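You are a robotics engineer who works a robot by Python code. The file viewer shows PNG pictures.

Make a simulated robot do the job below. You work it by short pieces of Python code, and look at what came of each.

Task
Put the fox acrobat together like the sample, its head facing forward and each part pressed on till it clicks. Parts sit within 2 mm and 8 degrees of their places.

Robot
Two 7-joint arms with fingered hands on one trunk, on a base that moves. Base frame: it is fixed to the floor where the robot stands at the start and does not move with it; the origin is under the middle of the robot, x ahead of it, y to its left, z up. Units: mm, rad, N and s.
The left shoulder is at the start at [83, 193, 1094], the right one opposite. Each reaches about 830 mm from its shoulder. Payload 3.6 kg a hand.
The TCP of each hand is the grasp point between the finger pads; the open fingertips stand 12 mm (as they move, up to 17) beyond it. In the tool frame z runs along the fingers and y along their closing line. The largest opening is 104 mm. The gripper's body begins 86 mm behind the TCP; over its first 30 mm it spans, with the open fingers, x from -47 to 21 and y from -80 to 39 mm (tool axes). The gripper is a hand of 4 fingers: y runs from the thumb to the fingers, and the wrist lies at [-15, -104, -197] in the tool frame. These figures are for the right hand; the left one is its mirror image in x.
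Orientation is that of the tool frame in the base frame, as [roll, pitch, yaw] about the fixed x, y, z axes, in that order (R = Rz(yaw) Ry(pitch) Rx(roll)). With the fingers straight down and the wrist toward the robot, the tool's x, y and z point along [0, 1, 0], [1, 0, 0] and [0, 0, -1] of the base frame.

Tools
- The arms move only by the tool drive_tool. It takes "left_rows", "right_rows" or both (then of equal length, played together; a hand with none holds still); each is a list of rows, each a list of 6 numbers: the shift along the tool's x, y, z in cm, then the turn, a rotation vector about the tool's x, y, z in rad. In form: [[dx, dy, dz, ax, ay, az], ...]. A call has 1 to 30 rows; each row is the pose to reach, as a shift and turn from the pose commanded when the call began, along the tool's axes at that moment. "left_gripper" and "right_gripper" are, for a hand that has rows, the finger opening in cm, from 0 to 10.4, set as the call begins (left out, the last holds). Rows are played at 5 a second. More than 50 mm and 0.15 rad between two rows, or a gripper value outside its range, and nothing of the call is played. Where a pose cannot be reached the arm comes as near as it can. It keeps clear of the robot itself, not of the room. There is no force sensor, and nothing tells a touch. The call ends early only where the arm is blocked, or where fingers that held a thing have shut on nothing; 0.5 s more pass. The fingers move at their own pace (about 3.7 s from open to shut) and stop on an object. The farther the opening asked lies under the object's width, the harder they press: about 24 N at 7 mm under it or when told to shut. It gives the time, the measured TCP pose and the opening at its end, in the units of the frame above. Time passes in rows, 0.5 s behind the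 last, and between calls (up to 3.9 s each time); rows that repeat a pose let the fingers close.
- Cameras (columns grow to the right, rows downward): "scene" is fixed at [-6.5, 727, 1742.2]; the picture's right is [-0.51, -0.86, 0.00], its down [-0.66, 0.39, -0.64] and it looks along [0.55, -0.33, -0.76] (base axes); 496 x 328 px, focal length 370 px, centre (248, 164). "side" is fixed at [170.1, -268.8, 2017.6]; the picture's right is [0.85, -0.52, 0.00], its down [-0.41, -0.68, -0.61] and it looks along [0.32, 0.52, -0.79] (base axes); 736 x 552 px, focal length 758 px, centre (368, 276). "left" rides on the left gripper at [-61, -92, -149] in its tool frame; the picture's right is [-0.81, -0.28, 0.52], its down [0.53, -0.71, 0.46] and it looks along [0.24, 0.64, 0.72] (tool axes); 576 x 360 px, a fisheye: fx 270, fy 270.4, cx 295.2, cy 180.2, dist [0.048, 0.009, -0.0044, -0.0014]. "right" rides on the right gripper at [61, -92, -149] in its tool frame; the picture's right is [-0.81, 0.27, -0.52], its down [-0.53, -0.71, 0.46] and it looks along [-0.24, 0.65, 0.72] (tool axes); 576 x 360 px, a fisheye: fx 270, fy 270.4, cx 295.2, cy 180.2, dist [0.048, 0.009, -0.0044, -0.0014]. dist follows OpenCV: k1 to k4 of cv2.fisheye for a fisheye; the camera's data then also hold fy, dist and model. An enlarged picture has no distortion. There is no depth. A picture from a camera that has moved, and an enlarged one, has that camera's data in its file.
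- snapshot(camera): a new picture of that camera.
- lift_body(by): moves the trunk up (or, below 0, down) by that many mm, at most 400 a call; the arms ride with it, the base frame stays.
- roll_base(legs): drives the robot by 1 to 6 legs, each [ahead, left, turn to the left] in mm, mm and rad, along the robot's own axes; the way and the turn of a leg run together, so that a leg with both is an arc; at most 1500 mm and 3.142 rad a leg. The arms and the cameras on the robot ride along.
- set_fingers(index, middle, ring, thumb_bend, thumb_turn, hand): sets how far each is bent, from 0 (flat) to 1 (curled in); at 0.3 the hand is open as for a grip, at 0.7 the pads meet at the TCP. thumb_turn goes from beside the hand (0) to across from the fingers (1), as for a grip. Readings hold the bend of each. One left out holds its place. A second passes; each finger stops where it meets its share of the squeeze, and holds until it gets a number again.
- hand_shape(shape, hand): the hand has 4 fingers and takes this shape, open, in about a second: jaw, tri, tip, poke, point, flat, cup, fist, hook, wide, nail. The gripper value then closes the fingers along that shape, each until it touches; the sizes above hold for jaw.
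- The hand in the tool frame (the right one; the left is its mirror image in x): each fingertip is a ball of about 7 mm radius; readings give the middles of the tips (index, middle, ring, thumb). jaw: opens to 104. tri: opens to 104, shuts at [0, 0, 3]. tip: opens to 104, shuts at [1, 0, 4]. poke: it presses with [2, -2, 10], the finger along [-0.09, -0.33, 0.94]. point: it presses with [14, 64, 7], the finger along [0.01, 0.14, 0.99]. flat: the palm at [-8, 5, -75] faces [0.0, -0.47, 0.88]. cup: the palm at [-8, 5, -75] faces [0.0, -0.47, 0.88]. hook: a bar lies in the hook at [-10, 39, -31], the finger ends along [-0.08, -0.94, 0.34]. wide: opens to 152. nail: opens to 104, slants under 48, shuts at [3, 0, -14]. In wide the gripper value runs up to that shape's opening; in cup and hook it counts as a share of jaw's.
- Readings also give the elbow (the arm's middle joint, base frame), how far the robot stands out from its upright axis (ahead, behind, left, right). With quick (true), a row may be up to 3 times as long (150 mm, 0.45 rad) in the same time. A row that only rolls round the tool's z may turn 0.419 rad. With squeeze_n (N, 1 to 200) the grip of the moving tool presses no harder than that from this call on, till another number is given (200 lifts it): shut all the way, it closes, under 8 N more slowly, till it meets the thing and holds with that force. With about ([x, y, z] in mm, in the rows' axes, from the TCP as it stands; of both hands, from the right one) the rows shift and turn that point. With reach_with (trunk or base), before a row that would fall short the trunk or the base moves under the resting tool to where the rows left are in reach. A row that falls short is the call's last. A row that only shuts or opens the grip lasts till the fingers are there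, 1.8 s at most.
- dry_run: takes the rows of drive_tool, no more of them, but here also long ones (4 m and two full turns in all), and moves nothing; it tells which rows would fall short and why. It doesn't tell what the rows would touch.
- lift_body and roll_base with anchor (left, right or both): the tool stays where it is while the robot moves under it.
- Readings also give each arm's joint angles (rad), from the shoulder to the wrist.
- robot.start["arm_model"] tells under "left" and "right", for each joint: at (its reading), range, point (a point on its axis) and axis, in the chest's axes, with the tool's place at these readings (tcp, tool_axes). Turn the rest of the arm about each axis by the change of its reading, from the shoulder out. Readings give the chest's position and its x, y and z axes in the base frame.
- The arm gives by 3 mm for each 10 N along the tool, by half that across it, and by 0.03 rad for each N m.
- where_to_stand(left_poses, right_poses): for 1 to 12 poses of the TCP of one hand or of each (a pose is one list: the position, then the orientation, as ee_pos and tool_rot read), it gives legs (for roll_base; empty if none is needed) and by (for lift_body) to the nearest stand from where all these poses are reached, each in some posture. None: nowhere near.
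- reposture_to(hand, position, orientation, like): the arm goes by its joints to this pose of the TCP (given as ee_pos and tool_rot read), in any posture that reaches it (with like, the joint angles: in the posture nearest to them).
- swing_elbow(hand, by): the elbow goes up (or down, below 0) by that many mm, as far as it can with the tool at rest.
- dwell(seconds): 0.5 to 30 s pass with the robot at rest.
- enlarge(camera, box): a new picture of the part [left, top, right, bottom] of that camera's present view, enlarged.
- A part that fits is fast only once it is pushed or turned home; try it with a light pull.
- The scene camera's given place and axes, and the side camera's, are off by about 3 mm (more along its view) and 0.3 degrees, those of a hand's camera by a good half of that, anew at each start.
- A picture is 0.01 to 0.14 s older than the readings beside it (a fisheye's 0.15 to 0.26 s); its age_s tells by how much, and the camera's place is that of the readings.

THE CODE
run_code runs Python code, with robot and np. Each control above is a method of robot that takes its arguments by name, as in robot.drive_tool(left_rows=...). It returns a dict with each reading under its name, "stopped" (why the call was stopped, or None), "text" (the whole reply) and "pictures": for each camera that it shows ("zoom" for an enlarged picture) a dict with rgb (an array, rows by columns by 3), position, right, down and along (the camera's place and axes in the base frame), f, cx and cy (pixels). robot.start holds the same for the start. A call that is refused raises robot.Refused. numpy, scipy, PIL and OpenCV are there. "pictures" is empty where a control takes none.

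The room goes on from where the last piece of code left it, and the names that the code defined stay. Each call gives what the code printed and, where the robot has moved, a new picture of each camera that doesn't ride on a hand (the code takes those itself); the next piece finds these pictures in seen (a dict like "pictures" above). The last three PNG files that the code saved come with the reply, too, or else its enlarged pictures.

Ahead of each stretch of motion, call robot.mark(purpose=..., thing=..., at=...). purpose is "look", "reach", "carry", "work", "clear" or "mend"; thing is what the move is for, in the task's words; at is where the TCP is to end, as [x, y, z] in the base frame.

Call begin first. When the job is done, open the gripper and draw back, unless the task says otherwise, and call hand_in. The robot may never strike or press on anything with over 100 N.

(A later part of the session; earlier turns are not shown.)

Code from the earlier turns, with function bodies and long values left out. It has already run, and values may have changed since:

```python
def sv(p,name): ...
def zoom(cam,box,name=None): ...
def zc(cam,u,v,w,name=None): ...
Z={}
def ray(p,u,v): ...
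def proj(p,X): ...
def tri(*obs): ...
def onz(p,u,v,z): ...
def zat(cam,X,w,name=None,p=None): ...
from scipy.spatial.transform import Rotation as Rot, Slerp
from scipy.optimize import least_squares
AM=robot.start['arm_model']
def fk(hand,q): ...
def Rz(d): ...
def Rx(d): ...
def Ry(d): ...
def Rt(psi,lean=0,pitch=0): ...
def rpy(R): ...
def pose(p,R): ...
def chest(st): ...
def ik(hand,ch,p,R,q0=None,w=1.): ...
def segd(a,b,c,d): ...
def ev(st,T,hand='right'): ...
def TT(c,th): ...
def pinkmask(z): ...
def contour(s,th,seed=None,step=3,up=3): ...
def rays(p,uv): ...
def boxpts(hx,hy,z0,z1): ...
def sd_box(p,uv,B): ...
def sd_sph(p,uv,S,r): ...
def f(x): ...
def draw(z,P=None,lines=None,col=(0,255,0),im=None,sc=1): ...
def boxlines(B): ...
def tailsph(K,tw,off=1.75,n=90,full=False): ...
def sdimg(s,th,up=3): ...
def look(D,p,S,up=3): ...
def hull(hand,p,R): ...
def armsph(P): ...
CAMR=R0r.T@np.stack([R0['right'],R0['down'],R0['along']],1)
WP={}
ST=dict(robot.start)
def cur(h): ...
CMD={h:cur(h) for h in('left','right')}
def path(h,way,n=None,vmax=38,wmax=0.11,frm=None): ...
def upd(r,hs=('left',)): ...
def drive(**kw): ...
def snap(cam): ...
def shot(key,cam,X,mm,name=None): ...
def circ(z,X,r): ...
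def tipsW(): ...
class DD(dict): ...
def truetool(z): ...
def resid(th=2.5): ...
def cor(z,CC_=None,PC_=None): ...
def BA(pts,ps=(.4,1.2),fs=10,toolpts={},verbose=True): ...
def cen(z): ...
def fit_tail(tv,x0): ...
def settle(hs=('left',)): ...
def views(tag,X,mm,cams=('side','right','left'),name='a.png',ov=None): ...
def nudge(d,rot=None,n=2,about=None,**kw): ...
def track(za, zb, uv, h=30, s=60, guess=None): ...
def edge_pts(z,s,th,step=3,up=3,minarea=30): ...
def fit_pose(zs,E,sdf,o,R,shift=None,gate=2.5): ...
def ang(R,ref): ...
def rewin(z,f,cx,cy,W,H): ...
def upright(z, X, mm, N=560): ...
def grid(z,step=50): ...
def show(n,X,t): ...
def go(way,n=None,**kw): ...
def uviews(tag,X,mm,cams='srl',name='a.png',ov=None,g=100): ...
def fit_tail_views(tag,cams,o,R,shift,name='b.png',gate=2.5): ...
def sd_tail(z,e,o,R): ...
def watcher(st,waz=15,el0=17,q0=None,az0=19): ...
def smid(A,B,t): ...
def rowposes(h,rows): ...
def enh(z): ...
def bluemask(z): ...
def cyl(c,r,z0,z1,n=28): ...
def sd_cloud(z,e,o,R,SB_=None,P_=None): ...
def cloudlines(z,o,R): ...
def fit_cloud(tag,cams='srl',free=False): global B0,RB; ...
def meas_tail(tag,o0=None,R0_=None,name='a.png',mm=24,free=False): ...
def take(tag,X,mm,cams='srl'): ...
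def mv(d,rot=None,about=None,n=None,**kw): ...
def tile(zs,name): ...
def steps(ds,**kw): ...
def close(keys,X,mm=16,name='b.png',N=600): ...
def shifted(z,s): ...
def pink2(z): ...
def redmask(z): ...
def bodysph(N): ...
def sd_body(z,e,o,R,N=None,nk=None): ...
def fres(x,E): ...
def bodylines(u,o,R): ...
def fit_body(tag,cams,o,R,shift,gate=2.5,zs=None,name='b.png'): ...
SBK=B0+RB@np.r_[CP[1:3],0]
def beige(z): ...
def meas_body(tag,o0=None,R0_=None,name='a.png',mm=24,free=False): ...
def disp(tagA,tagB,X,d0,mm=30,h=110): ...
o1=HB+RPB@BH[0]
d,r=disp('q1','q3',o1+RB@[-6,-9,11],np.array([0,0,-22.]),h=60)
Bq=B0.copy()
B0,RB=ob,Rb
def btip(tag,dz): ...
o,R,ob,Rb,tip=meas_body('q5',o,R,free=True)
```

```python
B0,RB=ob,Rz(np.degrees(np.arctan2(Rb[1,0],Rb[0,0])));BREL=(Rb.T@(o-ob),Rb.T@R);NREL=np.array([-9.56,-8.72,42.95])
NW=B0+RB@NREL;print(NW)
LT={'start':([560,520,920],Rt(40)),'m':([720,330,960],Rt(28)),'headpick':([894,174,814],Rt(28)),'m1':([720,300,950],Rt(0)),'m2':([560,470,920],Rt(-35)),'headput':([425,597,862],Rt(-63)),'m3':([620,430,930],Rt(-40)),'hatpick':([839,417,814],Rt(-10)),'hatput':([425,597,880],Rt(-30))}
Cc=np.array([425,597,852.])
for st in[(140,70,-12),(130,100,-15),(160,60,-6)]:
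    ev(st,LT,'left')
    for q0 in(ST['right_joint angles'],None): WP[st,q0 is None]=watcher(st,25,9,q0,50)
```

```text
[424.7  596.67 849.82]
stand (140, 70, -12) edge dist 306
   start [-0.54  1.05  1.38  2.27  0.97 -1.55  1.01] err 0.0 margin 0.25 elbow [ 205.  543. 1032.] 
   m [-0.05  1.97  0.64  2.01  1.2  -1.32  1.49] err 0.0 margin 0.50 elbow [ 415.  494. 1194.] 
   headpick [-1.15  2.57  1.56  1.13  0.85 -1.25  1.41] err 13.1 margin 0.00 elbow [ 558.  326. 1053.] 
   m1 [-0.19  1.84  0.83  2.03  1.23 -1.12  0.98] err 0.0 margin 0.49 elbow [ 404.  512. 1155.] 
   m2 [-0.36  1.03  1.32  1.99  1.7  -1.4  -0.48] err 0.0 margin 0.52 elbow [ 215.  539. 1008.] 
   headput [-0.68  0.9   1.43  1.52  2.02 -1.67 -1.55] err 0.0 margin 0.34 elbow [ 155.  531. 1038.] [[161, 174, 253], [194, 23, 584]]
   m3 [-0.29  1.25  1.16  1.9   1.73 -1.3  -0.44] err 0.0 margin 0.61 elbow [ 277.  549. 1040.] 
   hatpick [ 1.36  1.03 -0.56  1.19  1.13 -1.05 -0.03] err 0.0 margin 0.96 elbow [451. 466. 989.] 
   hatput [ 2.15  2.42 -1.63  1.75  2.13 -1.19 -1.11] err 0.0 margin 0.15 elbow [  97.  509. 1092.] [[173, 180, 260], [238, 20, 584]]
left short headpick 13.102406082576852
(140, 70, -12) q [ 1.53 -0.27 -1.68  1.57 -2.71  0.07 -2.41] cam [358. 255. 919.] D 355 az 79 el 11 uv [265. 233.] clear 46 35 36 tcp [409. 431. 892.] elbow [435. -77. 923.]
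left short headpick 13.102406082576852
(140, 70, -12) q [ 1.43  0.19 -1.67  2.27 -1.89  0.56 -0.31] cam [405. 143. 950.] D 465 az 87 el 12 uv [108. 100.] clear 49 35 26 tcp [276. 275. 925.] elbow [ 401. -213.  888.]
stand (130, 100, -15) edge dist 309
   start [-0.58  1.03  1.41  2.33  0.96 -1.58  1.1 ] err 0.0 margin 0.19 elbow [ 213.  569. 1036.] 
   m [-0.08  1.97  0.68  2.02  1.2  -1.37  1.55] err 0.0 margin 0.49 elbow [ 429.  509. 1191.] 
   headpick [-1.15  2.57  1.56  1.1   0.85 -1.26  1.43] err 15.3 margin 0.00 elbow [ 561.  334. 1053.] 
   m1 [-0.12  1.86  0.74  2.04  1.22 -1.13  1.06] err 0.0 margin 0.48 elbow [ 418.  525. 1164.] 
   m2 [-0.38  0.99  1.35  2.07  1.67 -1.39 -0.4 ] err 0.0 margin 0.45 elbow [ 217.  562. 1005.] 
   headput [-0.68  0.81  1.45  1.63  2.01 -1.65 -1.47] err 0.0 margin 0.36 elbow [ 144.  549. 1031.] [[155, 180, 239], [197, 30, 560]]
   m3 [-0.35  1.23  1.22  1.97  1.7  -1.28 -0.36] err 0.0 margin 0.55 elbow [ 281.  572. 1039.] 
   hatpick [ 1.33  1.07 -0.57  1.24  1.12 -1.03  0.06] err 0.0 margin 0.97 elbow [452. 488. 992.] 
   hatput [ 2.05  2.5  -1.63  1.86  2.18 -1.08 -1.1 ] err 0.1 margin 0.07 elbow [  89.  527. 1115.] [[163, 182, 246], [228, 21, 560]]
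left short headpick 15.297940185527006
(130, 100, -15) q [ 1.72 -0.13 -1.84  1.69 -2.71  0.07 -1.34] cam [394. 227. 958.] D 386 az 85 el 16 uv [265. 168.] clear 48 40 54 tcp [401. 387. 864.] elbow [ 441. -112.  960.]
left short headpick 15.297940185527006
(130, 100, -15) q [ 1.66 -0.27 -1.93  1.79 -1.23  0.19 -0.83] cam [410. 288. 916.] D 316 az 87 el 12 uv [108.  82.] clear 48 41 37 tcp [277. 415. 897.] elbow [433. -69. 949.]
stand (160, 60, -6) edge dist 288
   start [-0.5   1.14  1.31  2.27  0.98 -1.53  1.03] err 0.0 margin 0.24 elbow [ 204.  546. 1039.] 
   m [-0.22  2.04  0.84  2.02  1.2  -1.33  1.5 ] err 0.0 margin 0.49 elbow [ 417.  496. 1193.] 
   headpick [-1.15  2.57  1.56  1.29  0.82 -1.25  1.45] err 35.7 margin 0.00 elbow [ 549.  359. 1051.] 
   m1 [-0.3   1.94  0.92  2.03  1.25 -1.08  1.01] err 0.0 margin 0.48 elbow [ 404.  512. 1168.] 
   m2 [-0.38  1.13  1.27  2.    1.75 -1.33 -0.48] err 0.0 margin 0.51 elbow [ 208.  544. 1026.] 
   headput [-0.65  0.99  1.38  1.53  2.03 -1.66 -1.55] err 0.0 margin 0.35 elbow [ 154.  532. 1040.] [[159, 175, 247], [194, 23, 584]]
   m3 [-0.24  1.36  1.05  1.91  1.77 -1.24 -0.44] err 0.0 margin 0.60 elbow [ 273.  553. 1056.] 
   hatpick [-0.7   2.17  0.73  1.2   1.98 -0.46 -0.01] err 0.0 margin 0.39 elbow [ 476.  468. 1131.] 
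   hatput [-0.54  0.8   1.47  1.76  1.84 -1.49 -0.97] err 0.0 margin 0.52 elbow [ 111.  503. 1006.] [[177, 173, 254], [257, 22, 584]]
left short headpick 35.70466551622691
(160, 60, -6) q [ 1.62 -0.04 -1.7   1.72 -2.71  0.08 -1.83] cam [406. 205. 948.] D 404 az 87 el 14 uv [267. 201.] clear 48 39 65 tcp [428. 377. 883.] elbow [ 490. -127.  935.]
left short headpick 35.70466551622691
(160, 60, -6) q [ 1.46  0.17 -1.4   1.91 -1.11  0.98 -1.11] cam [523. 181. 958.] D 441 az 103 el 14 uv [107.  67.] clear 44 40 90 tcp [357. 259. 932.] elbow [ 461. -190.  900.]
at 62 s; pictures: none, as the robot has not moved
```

```python
pr,Rr=CMD['right']
for st in[(140,70,-12),(140,20,-8),(160,0,-3),(150,30,-12),(170,30,-8)]:
    ch=chest(st);q,e,m,P=ik('right',ch,pr,Rr,ST['right_joint angles'],3.)
    tors=np.array([ch[0]+ch[1]@[0,0,h] for h in(80,0,-80,-160,-240,-320)])
    a,ra=hull('right',pr,Rr);b,rb=armsph(P);S=np.vstack([a,b[2:]]);r=np.r_[ra,rb[2:]]
    print(st,q,'err %.1f marg %.2f'%(e,m),P[3].round(),P[5].round(),'torso',(np.linalg.norm(S[:,None]-tors[None],axis=2)-r[:,None]-125).min().round(),'table',(np.maximum(S[:,2]-800,457.5-S[:,:2]@[.976,.217])-r).min().round())
    for k in('headpick','headput','hatpick'):
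      for q0 in([-.8,2.2,1.1,1.3,1.3,-1,.8],[1.4,1,-.8,1.2,1.2,-1,.8]):
        ql,el,ml,Pl=ik('left',ch,*LT[k],q0,3.);A,ra_=map(np.concatenate,zip(hull('left',np.array(LT[k][0]),LT[k][1]),armsph(Pl)))
        print('    ',k,ql,'err %.1f marg %.2f'%(el,ml),Pl[3].round(),'arms',(np.linalg.norm(A[:,None]-S[None],axis=2)-ra_[:,None]-r).min().round())
print(robot.where_to_stand(left_poses=[pose(*LT[k]) for k in('headpick','headput','hatpick','hatput')],right_poses=[pose(pr,Rr)]*4)['text'])
```

```text
(140, 70, -12) [ 1.36 -0.38 -2.03  1.88 -2.86  1.25 -0.43] err 0.2 marg 0.00 [393. -39. 888.] [248. 210. 904.] torso -7.0 table 33.0
     headpick [-1.15  2.57  1.56  1.13  0.85 -1.25  1.41] err 13.1 marg 0.00 [ 558.  326. 1053.] arms 69.0
     headpick [ 1.86  0.49 -1.28  1.02  0.66 -1.34  1.27] err 0.0 marg 0.66 [ 557.  303. 1021.] arms 69.0
     headput [-0.68  0.9   1.43  1.52  2.02 -1.67 -1.55] err 0.0 marg 0.34 [ 155.  531. 1038.] arms 63.0
     headput [ 2.13  2.22 -1.68  1.52  2.24 -1.48 -1.66] err 0.0 marg 0.35 [ 153.  536. 1095.] arms 69.0
     hatpick [-0.65  2.08  0.67  1.19  2.01 -0.46 -0.03] err 0.0 marg 0.49 [ 475.  465. 1131.] arms 69.0
     hatpick [ 1.58  1.14 -0.98  1.19  1.31 -0.9   0.03] err 0.0 marg 1.11 [ 451.  479. 1026.] arms 59.0
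(140, 20, -8) [ 1.23 -0.4  -1.91  1.72 -2.86  1.23 -0.59] err 11.3 marg 0.00 [373. -59. 870.] [259. 205. 905.] torso 13.0 table 45.0
     headpick [-1.15  2.57  1.56  1.11  0.86 -1.19  1.33] err 15.5 marg 0.00 [ 539.  305. 1053.] arms 67.0
     headpick [ 1.8   0.46 -1.12  0.98  0.57 -1.32  1.12] err 0.0 marg 0.69 [ 539.  273. 1007.] arms 63.0
     headput [-0.66  1.09  1.37  1.26  2.04 -1.71 -1.68] err 0.0 marg 0.30 [ 178.  501. 1051.] arms 66.0
     headput [ 2.12  2.03 -1.69  1.26  2.26 -1.57 -1.78] err 0.0 marg 0.44 [ 177.  504. 1094.] arms 67.0
     hatpick [-0.81  2.15  0.84  0.97  2.22 -0.55 -0.33] err 0.0 marg 0.34 [ 469.  420. 1111.] arms 67.0
     hatpick [ 1.68  1.03 -1.03  0.97  1.42 -0.91 -0.2 ] err 0.0 marg 0.93 [ 451.  427. 1026.] arms 61.0
(160, 0, -3) [ 1.24 -0.4  -1.89  1.7  -2.86  1.24 -0.54] err 23.8 marg 0.00 [401. -58. 872.] [272. 198. 905.] torso 13.0 table 23.0
     headpick [-1.15  2.57  1.57  1.22  0.84 -1.19  1.35] err 26.0 marg 0.00 [ 532.  318. 1052.] arms 68.0
     headpick [ 1.87  0.44 -1.3   1.02  0.69 -1.28  1.18] err 0.0 marg 0.72 [ 542.  278. 1021.] arms 63.0
     headput [-0.63  1.19  1.31  1.19  2.05 -1.72 -1.73] err 0.0 marg 0.29 [ 187.  492. 1056.] arms 67.0
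     headput [ 2.09  1.92 -1.67  1.19  2.28 -1.59 -1.82] err 0.0 marg 0.42 [ 187.  494. 1096.] arms 68.0
     hatpick [-0.84  2.21  0.9   0.95  2.23 -0.57 -0.37] err 0.1 marg 0.31 [ 468.  413. 1108.] arms 68.0
     hatpick [ 1.71  0.96 -1.04  0.95  1.42 -0.93 -0.24] err 0.0 marg 0.92 [ 451.  418. 1023.] arms 60.0
(150, 30, -12) [ 1.19 -0.4  -1.94  1.75 -2.86  1.24 -0.64] err 14.5 marg 0.00 [366. -63. 862.] [262. 203. 905.] torso 2.0 table 45.0
     headpick [-0.95  2.54  1.17  1.15  1.08 -1.1   1.48] err 0.1 marg 0.03 [ 568.  297. 1096.] arms 68.0
     headpick [ 1.77  0.6  -1.14  1.15  0.6  -1.38  1.21] err 0.0 marg 0.63 [ 554.  298. 1005.] arms 68.0
     headput [-0.72  0.96  1.44  1.31  2.04 -1.73 -1.69] err 0.0 marg 0.28 [ 181.  498. 1049.] arms 62.0
     headput [ 2.11  2.16 -1.69  1.31  2.26 -1.57 -1.79] err 0.0 marg 0.41 [ 181.  502. 1096.] arms 68.0
     hatpick [-0.67  2.01  0.71  1.13  2.11 -0.5  -0.22] err 0.0 marg 0.49 [ 472.  439. 1122.] arms 68.0
     hatpick [ 1.55  1.18 -0.96  1.13  1.42 -0.88 -0.1 ] err 0.0 marg 1.10 [ 450.  449. 1031.] arms 65.0
(170, 30, -8) [ 1.24 -0.4  -1.96  1.78 -2.86  1.27 -0.52] err 20.1 marg 0.00 [404. -50. 870.] [269. 203. 907.] torso -1.0 table 19.0
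     headpick [-1.09  2.57  1.46  1.2   0.9  -1.23  1.43] err 0.8 marg 0.00 [ 571.  315. 1065.] arms 68.0
     headpick [ 1.9   0.57 -1.41  1.19  0.74 -1.33  1.33] err 0.0 marg 0.67 [ 566.  314. 1032.] arms 68.0
     headput [-0.7   0.99  1.42  1.37  2.04 -1.72 -1.67] err 0.0 marg 0.29 [ 177.  502. 1048.] arms 60.0
     headput [ 2.11  2.13 -1.68  1.37  2.26 -1.55 -1.78] err 0.0 marg 0.44 [ 177.  506. 1097.] arms 68.0
     hatpick [-0.65  2.06  0.7   1.21  2.05 -0.47 -0.14] err 0.0 marg 0.50 [ 474.  450. 1129.] arms 68.0
     hatpick [ 1.6   1.15 -1.02  1.21  1.38 -0.88 -0.04] err 0.0 marg 1.12 [ 450.  462. 1029.] arms 65.0
legs: [[300.0, 75.0, 0.0], [0.0, 0.0, 0.262]]
by: -200.0
at 62 s; pictures: scene, side
```

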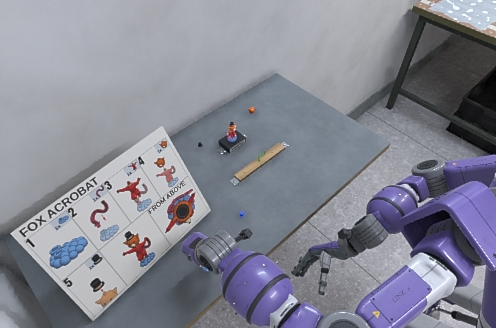

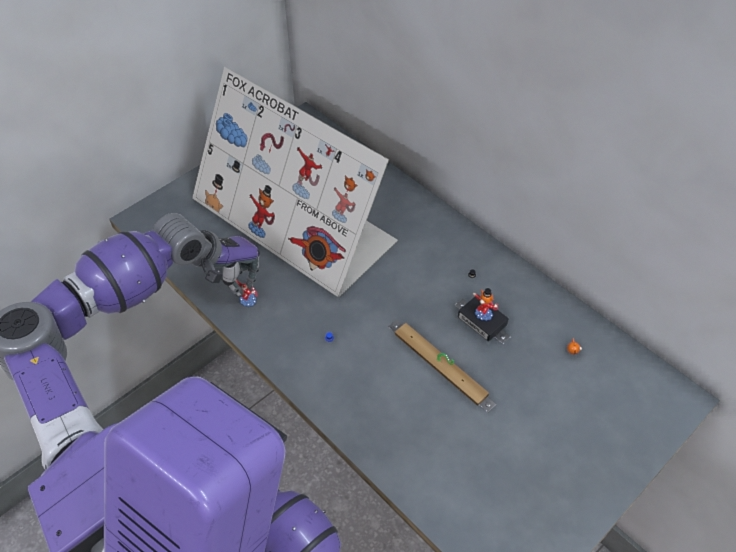

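```python
LT={'m':([720,330,960],Rt(20)),'headpick':([894,174,814],Rt(22)),'m1':([720,300,950],Rt(0)),'m2':([590,480,930],Rt(-35)),'headput':([425,597,862],Rt(-70)),'m3':([620,430,930],Rt(-40)),'hatpick':([839,417,814],Rt(-10)),'hatput':([425,597,880],Rt(-30))}
S2=(160,30,-14);ev(S2,LT,'left')
def watcher2(st,q0,el0=10,umin=105):
    ch=chest(st);LS=[];LR=[]
    for k,(p,R) in LT.items():
        q,e,m,P=ik('left',ch,p,R,[-.7,1.8,1.1,1.4,1.5,-1,.3],3.)
        for a,b in(hull('left',np.array(p),R),armsph(P)): LS.append(a);LR.append(b)
    LS=np.vstack(LS);LR=np.concatenate(LR);rg=np.array(AM['right']['range']);mid=rg.mean(1);hw=(rg[:,1]-rg[:,0])/2
    tors=np.array([ch[0]+ch[1]@[0,0,h] for h in(80,0,-80,-160,-240,-320)])
    def f(q,show=False):
        t,M,P=fk('right',q);t=ch[1]@t+ch[0];M=ch[1]@M;P=P@ch[1].T+ch[0]
        c=t+M@[61,-92,-149];v=Cc-c;D=np.linalg.norm(v);l=(M@CAMR).T@v/D
        th=np.arccos(l[2]);uv=np.array([295,180])+270*th*(1+.048*th**2)*l[:2]/np.linalg.norm(l[:2])
        a,ra=hull('right',t,M);b,rb=armsph(P);S=np.vstack([a,b[2:]]);r=np.r_[ra,rb[2:]]
        dl=(np.linalg.norm(S[:,None]-LS[None],axis=2)-r[:,None]-LR[None]).min(1)
        dt=np.maximum(S[:,2]-800,457.5-S[:,:2]@[.976,.217])-r
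        db=(np.linalg.norm(S[:,None]-tors[None],axis=2)-r[:,None]-125).min(1)
        az=np.degrees(np.arctan2(v[1],v[0]));el=np.degrees(np.arcsin(-v[2]/D))
        if show: print(st,'q',q,'cam',c.round(),'D %.0f az %.0f el %.0f'%(D,az,el),'uv',uv.round(),'clear %.0f %.0f %.0f'%(dl.min(),dt.min(),db.min()),'tcp',t.round(),'elbow',P[3].round());return t,M,q
        return np.r_[(D-220)/80,(el-el0)/4,np.maximum([uv[0]-235,umin-uv[0],70-uv[1],uv[1]-200],0)/8,np.maximum(60-dl,0)/8,np.maximum(50-dt,0)/6,np.maximum(30-db,0)/8,np.maximum(np.abs(q-mid)-hw+.15,0)*20,max(.5-q[5],0)*20,1.5*(q-q0)]
    s=least_squares(f,np.array(q0));return f(s.x,True)
W2=watcher2(S2,np.array(ST['right_joint angles']))
p,Rh=CMD['left']
def turned(a,dz): return (NW+Rz(a)@(p-NW)+[0,0,dz],Rz(a)@Rh)
print(robot.dry_run(left_rows=path('left',[turned(0,8),turned(25,9),turned(50,8)],frm=CMD['left']))['text'])
ql,el,ml,Pl=ik('left',chest((0,0,0)),*turned(50,8),ST['left_joint angles'],3.);print(ql,el,ml,Pl[3],Pl[5])
```

```text
stand (160, 30, -14) edge dist 295
   m [-0.12  1.61  0.89  2.08  1.11 -1.44  1.13] err 0.0 margin 0.44 elbow [ 396.  489. 1110.] 
   headpick [-0.87  2.44  1.05  1.29  1.1  -1.01  1.47] err 0.1 margin 0.13 elbow [ 576.  313. 1113.] 
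   m1 [-0.18  1.58  0.93  2.08  1.21 -1.25  0.81] err 0.0 margin 0.43 elbow [ 391.  492. 1102.] 
   m2 [-0.44  1.05  1.43  1.78  1.77 -1.45 -0.64] err 0.0 margin 0.55 elbow [ 249.  499. 1022.] 
   headput [-0.79  0.94  1.46  1.27  2.06 -1.78 -1.83] err 0.0 margin 0.22 elbow [ 199.  496. 1058.] [[144, 152, 283], [180, 4, 619]]
   m3 [-0.41  1.14  1.34  1.84  1.78 -1.38 -0.58] err 0.0 margin 0.62 elbow [ 276.  504. 1032.] 
   hatpick [-0.56  1.92  0.63  1.22  2.03 -0.49 -0.16] err 0.0 margin 0.59 elbow [ 472.  446. 1125.] 
   hatput [-0.63  0.7   1.58  1.55  1.87 -1.55 -1.13] err 0.0 margin 0.45 elbow [ 141.  463. 1016.] [[183, 162, 290], [255, 17, 619]]
(160, 30, -14) q [ 1.56 -0.08 -1.62  1.77 -2.72  0.49 -1.48] cam [437. 174. 980.] D 442 az 92 el 17 uv [162. 200.] clear 58 48 60 tcp [490. 314. 870.] elbow [ 454. -186.  923.]
every row is in reach
left fingertips at the last pose, as now bent (base frame): [[426.0, 606.0, 844.0], [412.0, 605.0, 907.0], [396.0, 610.0, 913.0], [417.0, 584.0, 847.0]]
[-0.23  1.41  0.78  1.71  0.93 -1.31  1.28] 0.00290119957569544 0.6981178382879185 [  74.29  503.35 1059.54] [ 362.75  526.2  1051.18]
at 62 s; pictures: scene, side
```

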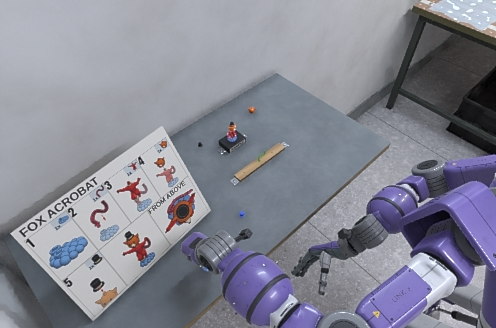

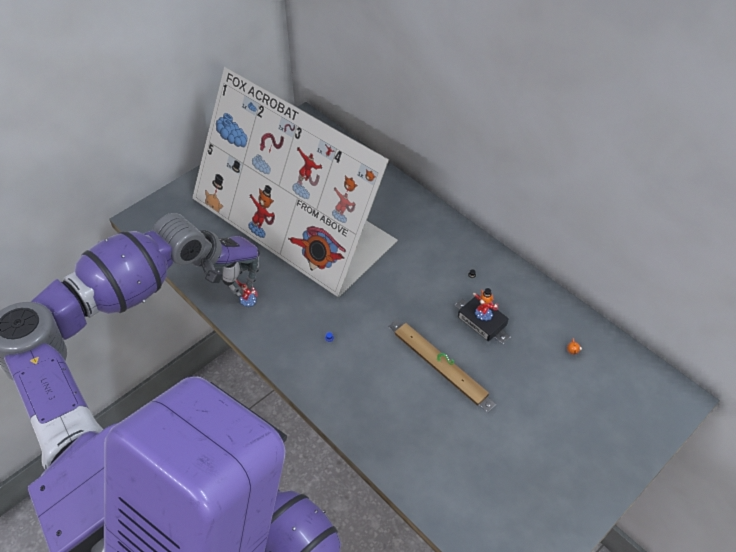

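```python
print(robot.dry_run(left_rows=path('left',[turned(0,8),turned(26,9),turned(52,9),turned(78,8)],frm=CMD['left']))['text'])
ql,el,ml,Pl=ik('left',chest((0,0,0)),*turned(78,8),ql,3.);print(ql,el,ml,Pl[3],Pl[5])
steps([[.2,0,2.5],[.3,0,5],[.3,0,8]]);settle()
take('q6',SBK+[0,-4,20],85)
close(['q5_r','q6_r'],SBK+[0,-4,16],62,N=800)
```

```text
every row is in reach
left fingertips at the last pose, as now bent (base frame): [[421.0, 605.0, 844.0], [410.0, 598.0, 907.0], [393.0, 595.0, 913.0], [423.0, 582.0, 847.0]]
[-0.07  1.61  0.47  1.65  1.01 -1.48  1.84] 0.00736724796777352 0.5285305030768153 [ 117.85  503.23 1100.38] [ 403.1   505.34 1051.16]
left t 62.5 pos [424.4 599.5 848. ] meas-cmd [-0.49 -1.13 -0.06] [ 0.17 -0.18 -0.11] open 9.2 q [-0.632, 1.382, 1.15, 1.511, 1.518, -0.923, 0.07] tips [[-1.3, 9.3, 3.2], [8.5, -2.3, -58.4], [24.8, -4.0, -67.0], [-2.1, -14.3, 3.4]] bend [0.68, 1.0, 1.0, 0.64, 1.0]
left t 63.1 pos [424.4 599.5 847.9] meas-cmd [-0.49 -1.13 -0.16] [ 0.17 -0.18 -0.11] open 9.1 q [-0.632, 1.382, 1.15, 1.511, 1.52, -0.923, 0.07] tips [[-1.3, 9.3, 3.2], [8.5, -2.3, -58.4], [24.8, -4.0, -67.0], [-2.1, -14.3, 3.4]] bend [0.68, 1.0, 1.0, 0.65, 1.0]
at 63 s; pictures: scene, side, b.png
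```

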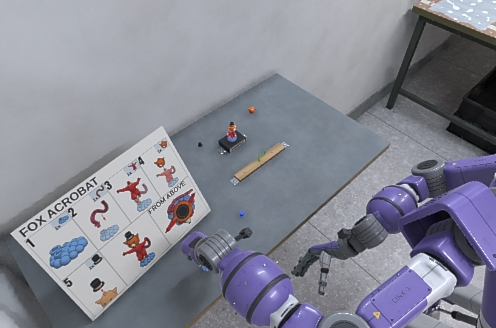

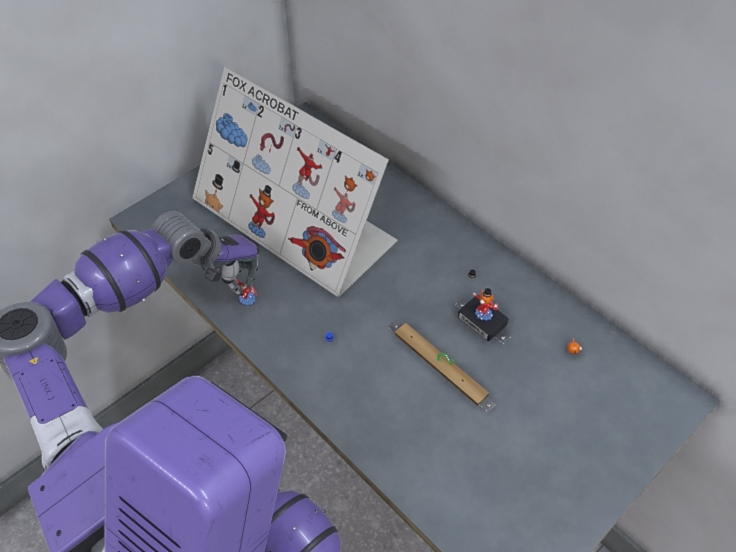

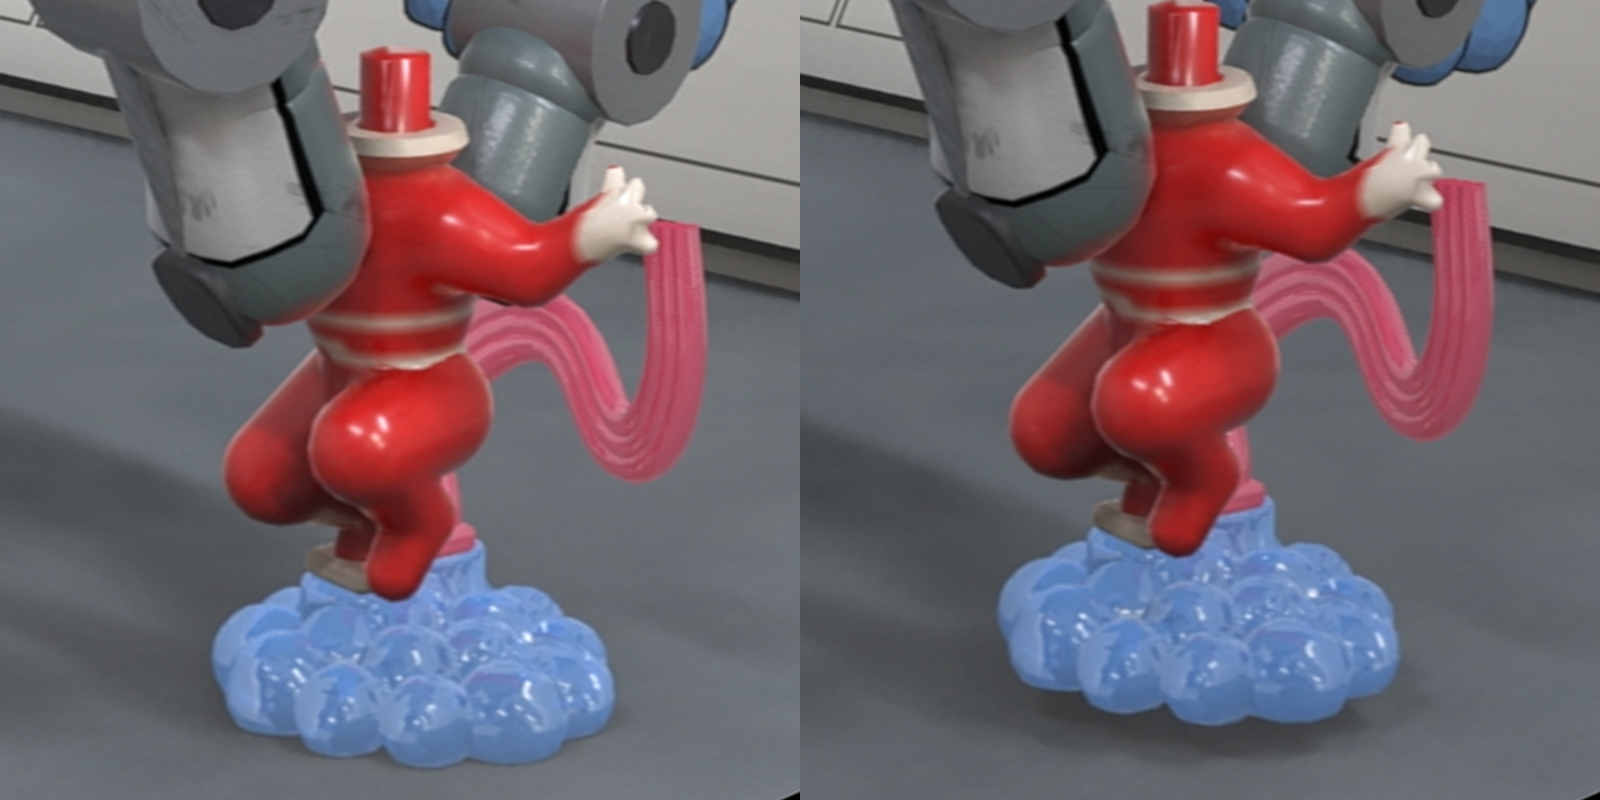

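```python
p,Rh=CMD['left']
robot.mark(purpose='carry',thing='fox figure',at=[float(v) for v in turned(78,-4)[0]])
angs=78*np.array([.02,.06,.12,.2,.29,.38,.47,.56,.65,.74,.82,.89,.95,.99,1,1,1]);dz=[.5,1,1.5,2,2,2,2,2,2,2,1.8,1.4,.7,-.3,-1.6,-2.9,-3.9]
rows=[[float(v) for v in np.r_[Rh.T@(turned(a,z)[0]-p)/10,Rot.from_matrix(Rh.T@turned(a,z)[1]).as_rotvec()]] for a,z in zip(angs,dz)]
drive(left_rows=rows);settle()
uviews('q7',NW-[0,0,25],66,cams='srl',g=0);uviews('q7',NW-[0,0,25],66,cams='c',g=0,name='b.png')
```

```text
left t 66.9 pos [421.  597.2 845. ] meas-cmd [ 0.14 -0.47  0.84] [-0.04 -0.24 -0.08] open 8.0 q [-0.618, 1.585, 1.042, 1.658, 0.986, -1.497, 1.834] tips [[-1.3, 9.3, 3.2], [8.5, -2.3, -58.4], [24.8, -4.0, -67.0], [-2.1, -14.3, 3.4]] bend [0.67, 1.0, 1.0, 0.65, 1.0]
left t 67.4 pos [421.  597.2 844.9] meas-cmd [ 0.14 -0.47  0.74] [ 0.01 -0.23 -0.24] open 8.0 q [-0.618, 1.585, 1.042, 1.658, 0.986, -1.497, 1.834] tips [[-1.3, 9.3, 3.2], [8.5, -2.3, -58.4], [24.8, -4.0, -67.0], [-2.1, -14.3, 3.4]] bend [0.67, 1.0, 1.0, 0.65, 1.0]
at 67 s; pictures: scene, side, a.png, b.png
```

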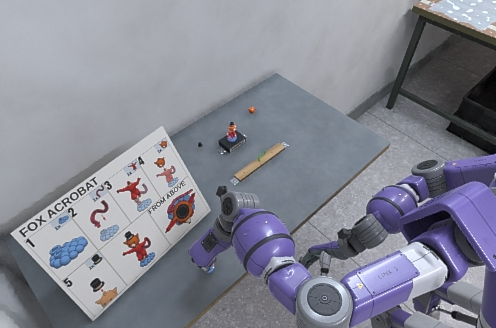

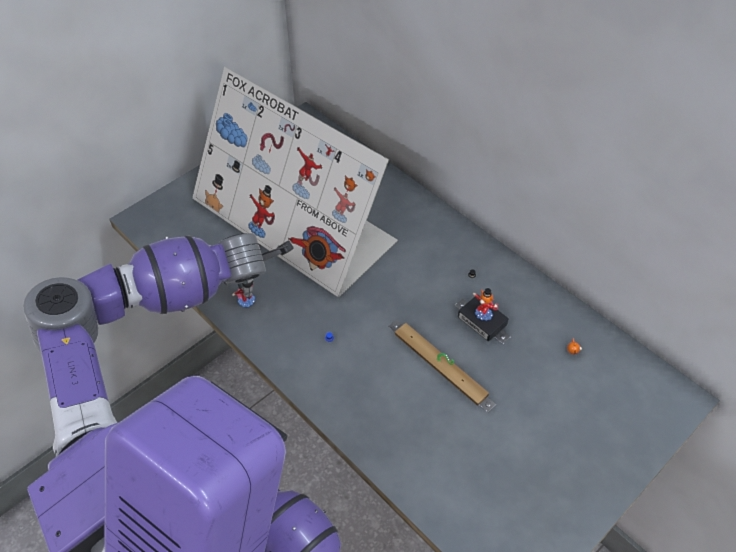

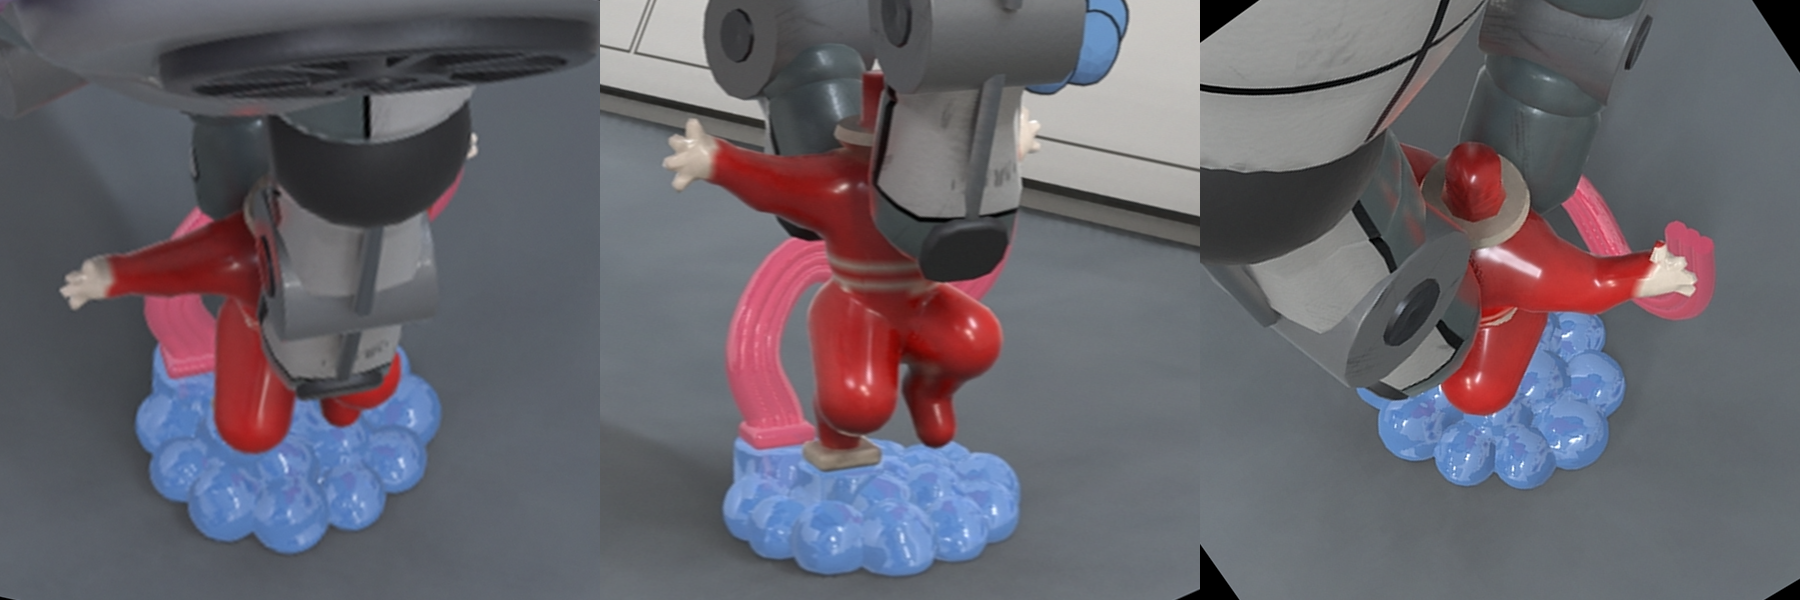

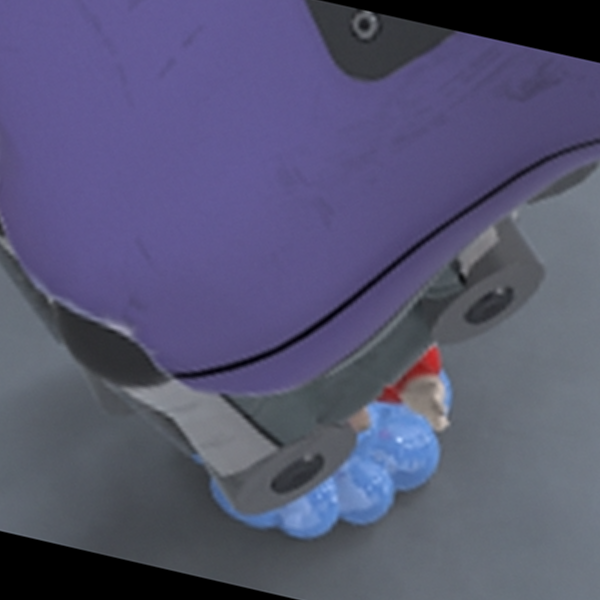

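```python
B0=NW+Rz(78)@(B0-NW);RB=Rz(78)@RB
def coarse(tag):
    global B0,RB
    z=cor(Z[tag+'_s']);e=edge_pts(z,bluemask(z),48,step=6);best=(-1,);c=B0+RB@[-8,-8,0]
    for a in range(-12,13,4):
        for dx in np.arange(-4,4.1,1):
            for dy in np.arange(-4,4.1,1):
                o_=c+Rz(a)@(B0-c)+[dx,dy,0];s=np.sum(np.exp(-(sd_cloud(z,e,o_,Rz(a)@RB)/.5)**2))
                if s>best[0]: best=(s,o_,Rz(a)@RB)
    _,B0,RB=best
coarse('q7');zs,ob,Rb=fit_cloud('q7',free=True)
if np.abs(ang(Rb,RB)[:2]).max()<3:
    robot.mark(purpose='clear',thing='fox figure',at=[float(v) for v in CMD['left'][0]+[0,0,45]])
    steps([[0,0,0],[0,0,0],[0,0,0],[0,0,.3]],left_gripper=1.9)
    uviews('q8',NW-[0,0,25],66,cams='srl',g=0)
```

```text
cloud [415.02 605.05 806.87] moved [0.62 0.46 0.  ] [ 1.18 -0.61  0.37] rms 0.076 [152, 80, 120] sh [-0.   -0.   -1.19  0.8  -1.94 -0.58]
left t 69.1 pos [421.  597.2 845. ] meas-cmd [ 0.14 -0.47  0.54] [ 0.01 -0.23 -0.24] open 18.0 q [-0.618, 1.585, 1.042, 1.658, 0.986, -1.497, 1.834] tips [[0.5, 16.5, 3.7], [8.5, -3.3, -47.7], [24.9, -6.7, -54.9], [-0.6, -17.7, 3.1]] bend [0.61, 0.93, 0.95, 0.63, 1.0]
at 69 s; pictures: scene, side, a.png
```

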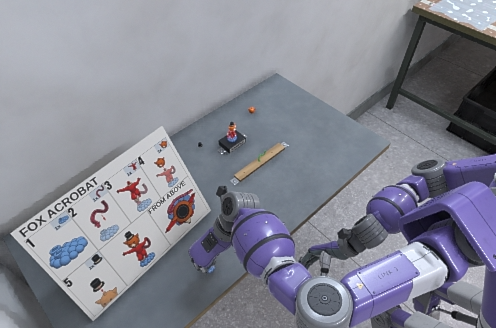

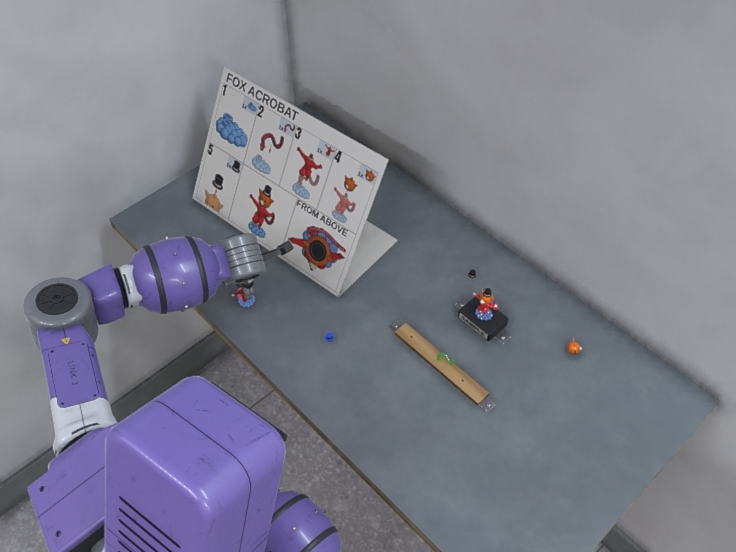

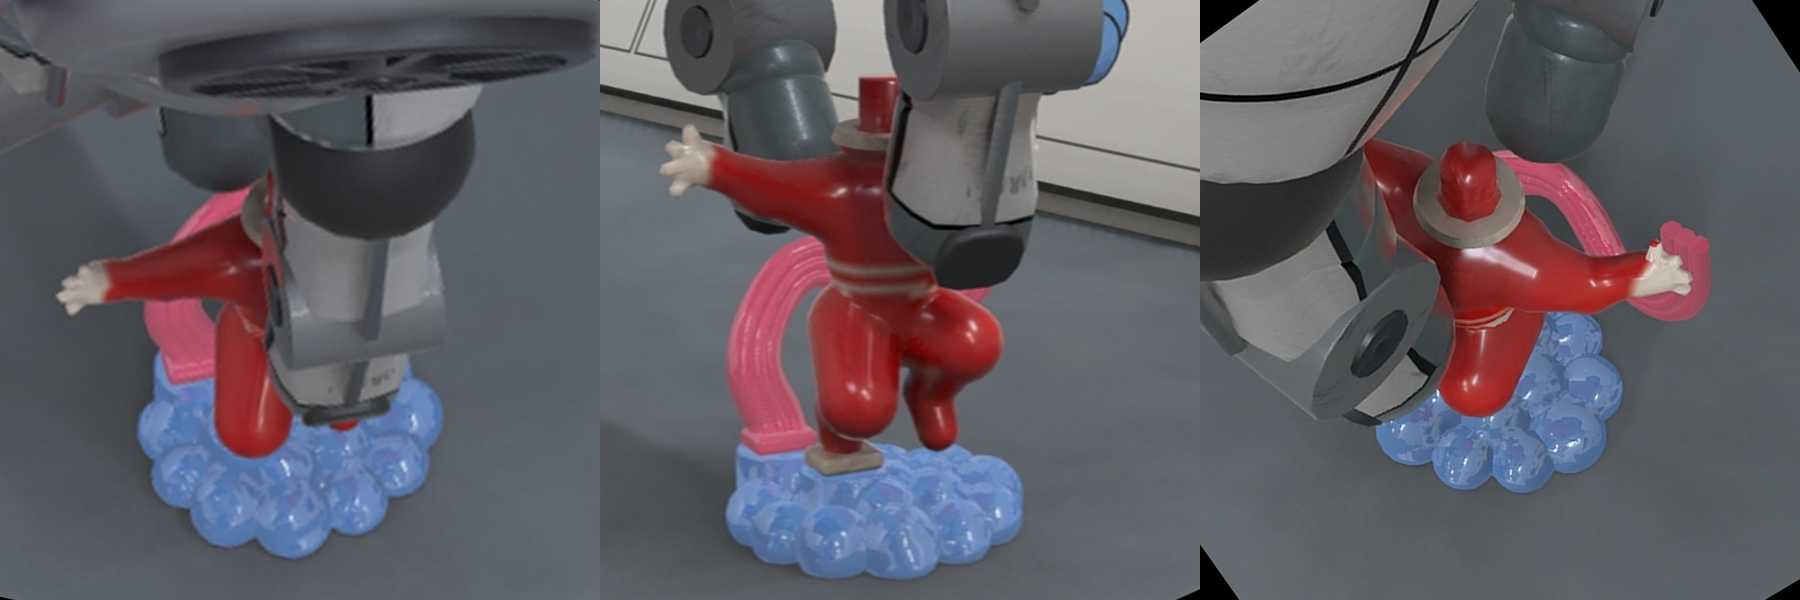

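```python
def ortho(M): u,_,v=np.linalg.svd(M);return u@v
def torel(p,R,st): return Rz(-st[2])@(np.array(p)-[st[0],st[1],0])+[1.2,.4,0],ortho(Rz(-st[2])@R)
p,Rh=CMD['left'];Lrel=torel([700,355,965],Rt(25),S2);Rrel=torel(W2[0],W2[1],S2);print(Lrel[0],Rrel[0])
lr=path('left',[(p+[0,0,12],Rh),(p+[0,0,45],Rh),(p+[2,-15,80],smid(Rh,Lrel[1],.1)),Lrel],n=18,frm=CMD['left'],vmax=22)
rr=path('right',[([275,378,830],smid(CMD['right'][1],Rrel[1],.6)),Rrel],n=18,frm=CMD['right'])
ch=chest((0,0,0));ql=ST['left_joint angles'];qr=ST['right_joint angles'];mn=[]
for (pl,Rl),(pr,Rr) in list(zip(rowposes('left',lr),rowposes('right',rr)))[1::2]:
    ql,el,ml,Pl=ik('left',ch,pl,Rl,ql,3.);qr,er,mr,Pr=ik('right',ch,pr,Rr,qr,3.)
    A,ra=map(np.concatenate,zip(hull('left',pl,Rl),armsph(Pl)));B,rb=map(np.concatenate,zip(hull('right',pr,Rr),armsph(Pr)))
    mn.append([(np.linalg.norm(A[:,None]-B[None],axis=2)-ra[:,None]-rb).min(),(np.maximum(B[:,2]-800,457.5-B[:,:2]@[.976,.217])-rb).min()]);print(pl.round(),pr.round(),qr,np.round(mn[-1]))
t=robot.dry_run(left_rows=lr,right_rows=rr)['text'];print(t)
if 'every row' in t and np.min(mn)>25:
    drive(left_rows=lr,right_rows=rr)
    take('r0',NW-[0,0,25],80,cams='sc')
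```

```text
[446.54 446.38 965.  ] [252.33 355.86 870.06]
[421. 598. 853.] [266. 375. 758.] [ 1.52 -0.3  -1.74  1.52 -2.64  0.98 -0.67] [129.  42.]
[421. 598. 877.] [270. 376. 771.] [ 1.54 -0.28 -1.73  1.55 -2.67  0.94 -0.73] [128.  35.]
[422. 589. 916.] [273. 377. 790.] [ 1.53 -0.25 -1.7   1.59 -2.71  0.88 -0.86] [128.  27.]
[425. 569. 935.] [275. 378. 809.] [ 1.47 -0.21 -1.62  1.62 -2.74  0.84 -1.07] [130.  22.]
[429. 544. 948.] [275. 378. 827.] [ 1.37 -0.19 -1.51  1.64 -2.72  0.79 -1.36] [121.  19.]
[434. 514. 958.] [272. 375. 844.] [ 1.29 -0.17 -1.42  1.67 -2.66  0.75 -1.64] [112.  23.]
[440. 480. 963.] [263. 366. 858.] [ 1.25 -0.14 -1.37  1.72 -2.59  0.71 -1.87] [97. 34.]
[445. 456. 965.] [255. 359. 867.] [ 1.24 -0.12 -1.36  1.75 -2.53  0.68 -1.99] [87. 45.]
[447. 446. 965.] [252. 356. 870.] [ 1.24 -0.11 -1.36  1.76 -2.51  0.67 -2.03] [84. 49.]
every row is in reach
left fingertips at the last pose, as now bent (base frame): [[460.0, 456.0, 961.0], [438.0, 450.0, 1013.0], [425.0, 461.0, 1021.0], [433.0, 434.0, 962.0]]
right fingertips at the last pose, as now bent (base frame): [[289.0, 400.0, 886.0], [298.0, 396.0, 871.0], [308.0, 389.0, 859.0], [210.0, 318.0, 858.0]]
at 69 s; pictures: scene, side
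```

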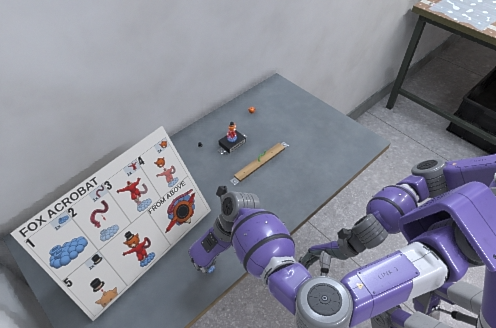

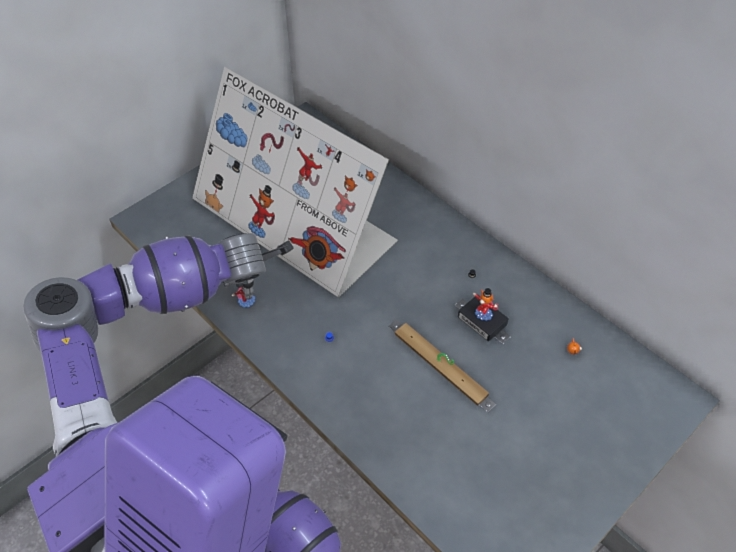

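```python
rr=path('right',[([250,364,828],smid(CMD['right'][1],Rrel[1],.5)),Rrel],n=18,frm=CMD['right'])
qr=ST['right_joint angles'];mn=[]
for pr,Rr in rowposes('right',rr)[1::2]:
    qr,er,mr,Pr=ik('right',ch,pr,Rr,qr,3.);B,rb=map(np.concatenate,zip(hull('right',pr,Rr),armsph(Pr)));mn.append((np.maximum(B[:,2]-800,457.5-B[:,:2]@[.976,.217])-rb).min())
print(np.round(mn));assert min(mn)>30
drive(left_rows=lr,right_rows=rr)
take('r0',NW-[0,0,25],80,cams='sc')
print(ST['right_elbow'],ST['left_elbow'],ST['stands out'])
```

```text
[45. 46. 48. 48. 47. 45. 47. 48. 49.]
left t 73.2 pos [445.9 444.9 965.7] meas-cmd [-0.64 -1.48  0.7 ] [-0.08 -0.18 -0.03] open 18.0 q [-0.375, 1.522, 1.208, 2.122, 1.086, -1.543, 1.138] tips [[0.5, 16.5, 3.7], [8.5, -3.3, -47.7], [24.9, -6.7, -54.9], [-0.6, -17.7, 3.1]] bend [0.61, 0.93, 0.95, 0.63, 1.0]
right t 73.2 pos [252.7 356.1 871.3] meas-cmd [0.37 0.24 1.24] [ 0.01  0.09 -0.  ] open 103.6 q [1.504, -0.082, -1.567, 1.768, -2.653, 0.525, -1.6] tips [[5.8, 57.1, 3.3], [-11.2, 58.7, 3.7], [-27.8, 59.5, -0.1], [0.0, -58.6, 1.9]] bend [0.3, 0.3, 0.3, 0.3, 0.97]
[331.9, -135.7, 906.7] [98.5, 504.2, 1091.2] [489.0, 279.0, 570.0, 260.0]
at 73 s; pictures: scene, side, 404_zoom.png, 406_zoom.png
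```

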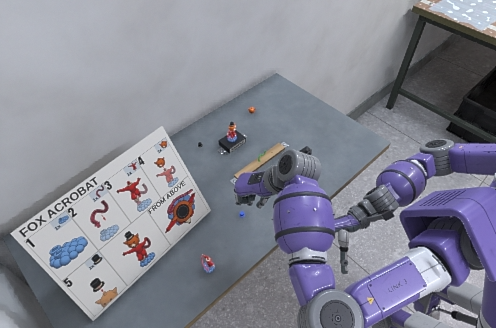

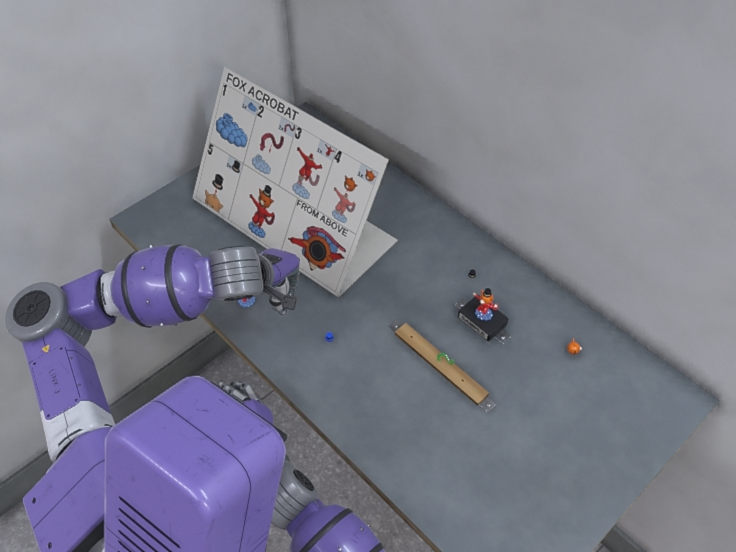

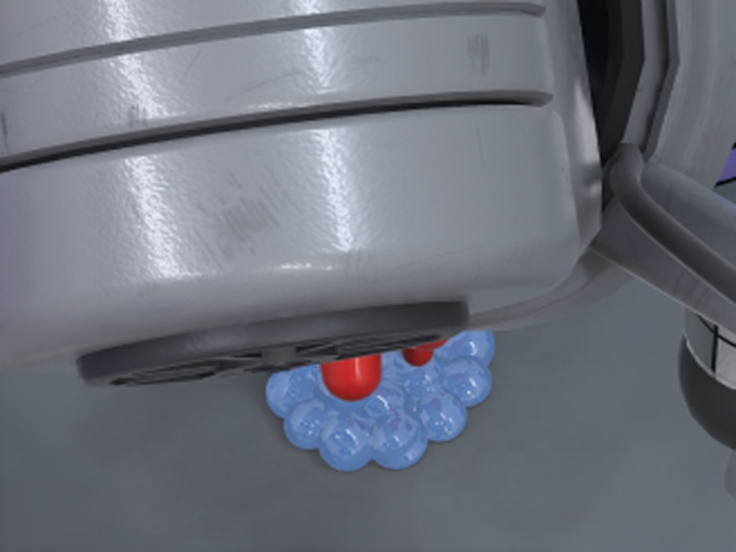

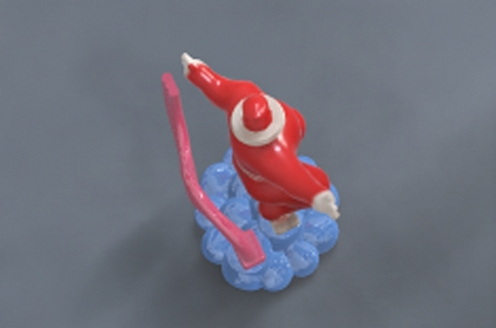

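```python
HW=np.array([893.65,173.85,811.])
robot.mark(purpose='reach',thing='fox head',at=[float(v) for v in HW+[0,0,4]])
w=np.radians(S2[2]);V=np.array([[np.sin(w),-(1-np.cos(w))],[1-np.cos(w),np.sin(w)]])/w;v=np.linalg.solve(V,np.array(S2[:2])-[1.2,.4]);print(v)
b0=ST['robot x, y, heading']
r=robot.roll_base(legs=[[float(v[0]),float(v[1]),float(w)]]);b1=r['robot x, y, heading'];print(b0,b1)
D=Rz(np.degrees(b1[2]-b0[2]))
for h in CMD: CMD[h]=(D@(CMD[h][0]-[b0[0],b0[1],0])+[b1[0],b1[1],0],D@CMD[h][1])
upd(r,('left','right'));print(ST['right_elbow'],ST['chest position'])
```

```text
[154.39  48.85]
[1.2, 0.4, 0.0] [155.6, 28.3, -0.247]
left t 74.9 pos [699.4 353.9 965.8] meas-cmd [2.94 2.03 0.8 ] [-0.07 -0.13  0.14] open 18.0 q [-0.375, 1.522, 1.208, 2.122, 1.086, -1.541, 1.138] tips [[0.5, 16.5, 3.7], [8.5, -3.3, -47.7], [24.9, -6.7, -54.9], [-0.6, -17.7, 3.1]] bend [0.61, 0.93, 0.95, 0.63, 1.0]
right t 74.9 pos [489.7 313.7 870.1] meas-cmd [3.69 2.13 0.04] [-0.2   0.3   0.02] open 103.6 q [1.503, -0.082, -1.567, 1.77, -2.655, 0.525, -1.6] tips [[5.8, 57.1, 3.3], [-11.2, 58.7, 3.7], [-27.8, 59.5, -0.1], [0.0, -58.6, 1.9]] bend [0.3, 0.3, 0.3, 0.3, 0.97]
[446.2, -183.7, 907.6] [222.9, 12.4, 1106.5]
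at 75 s; pictures: scene, side
```

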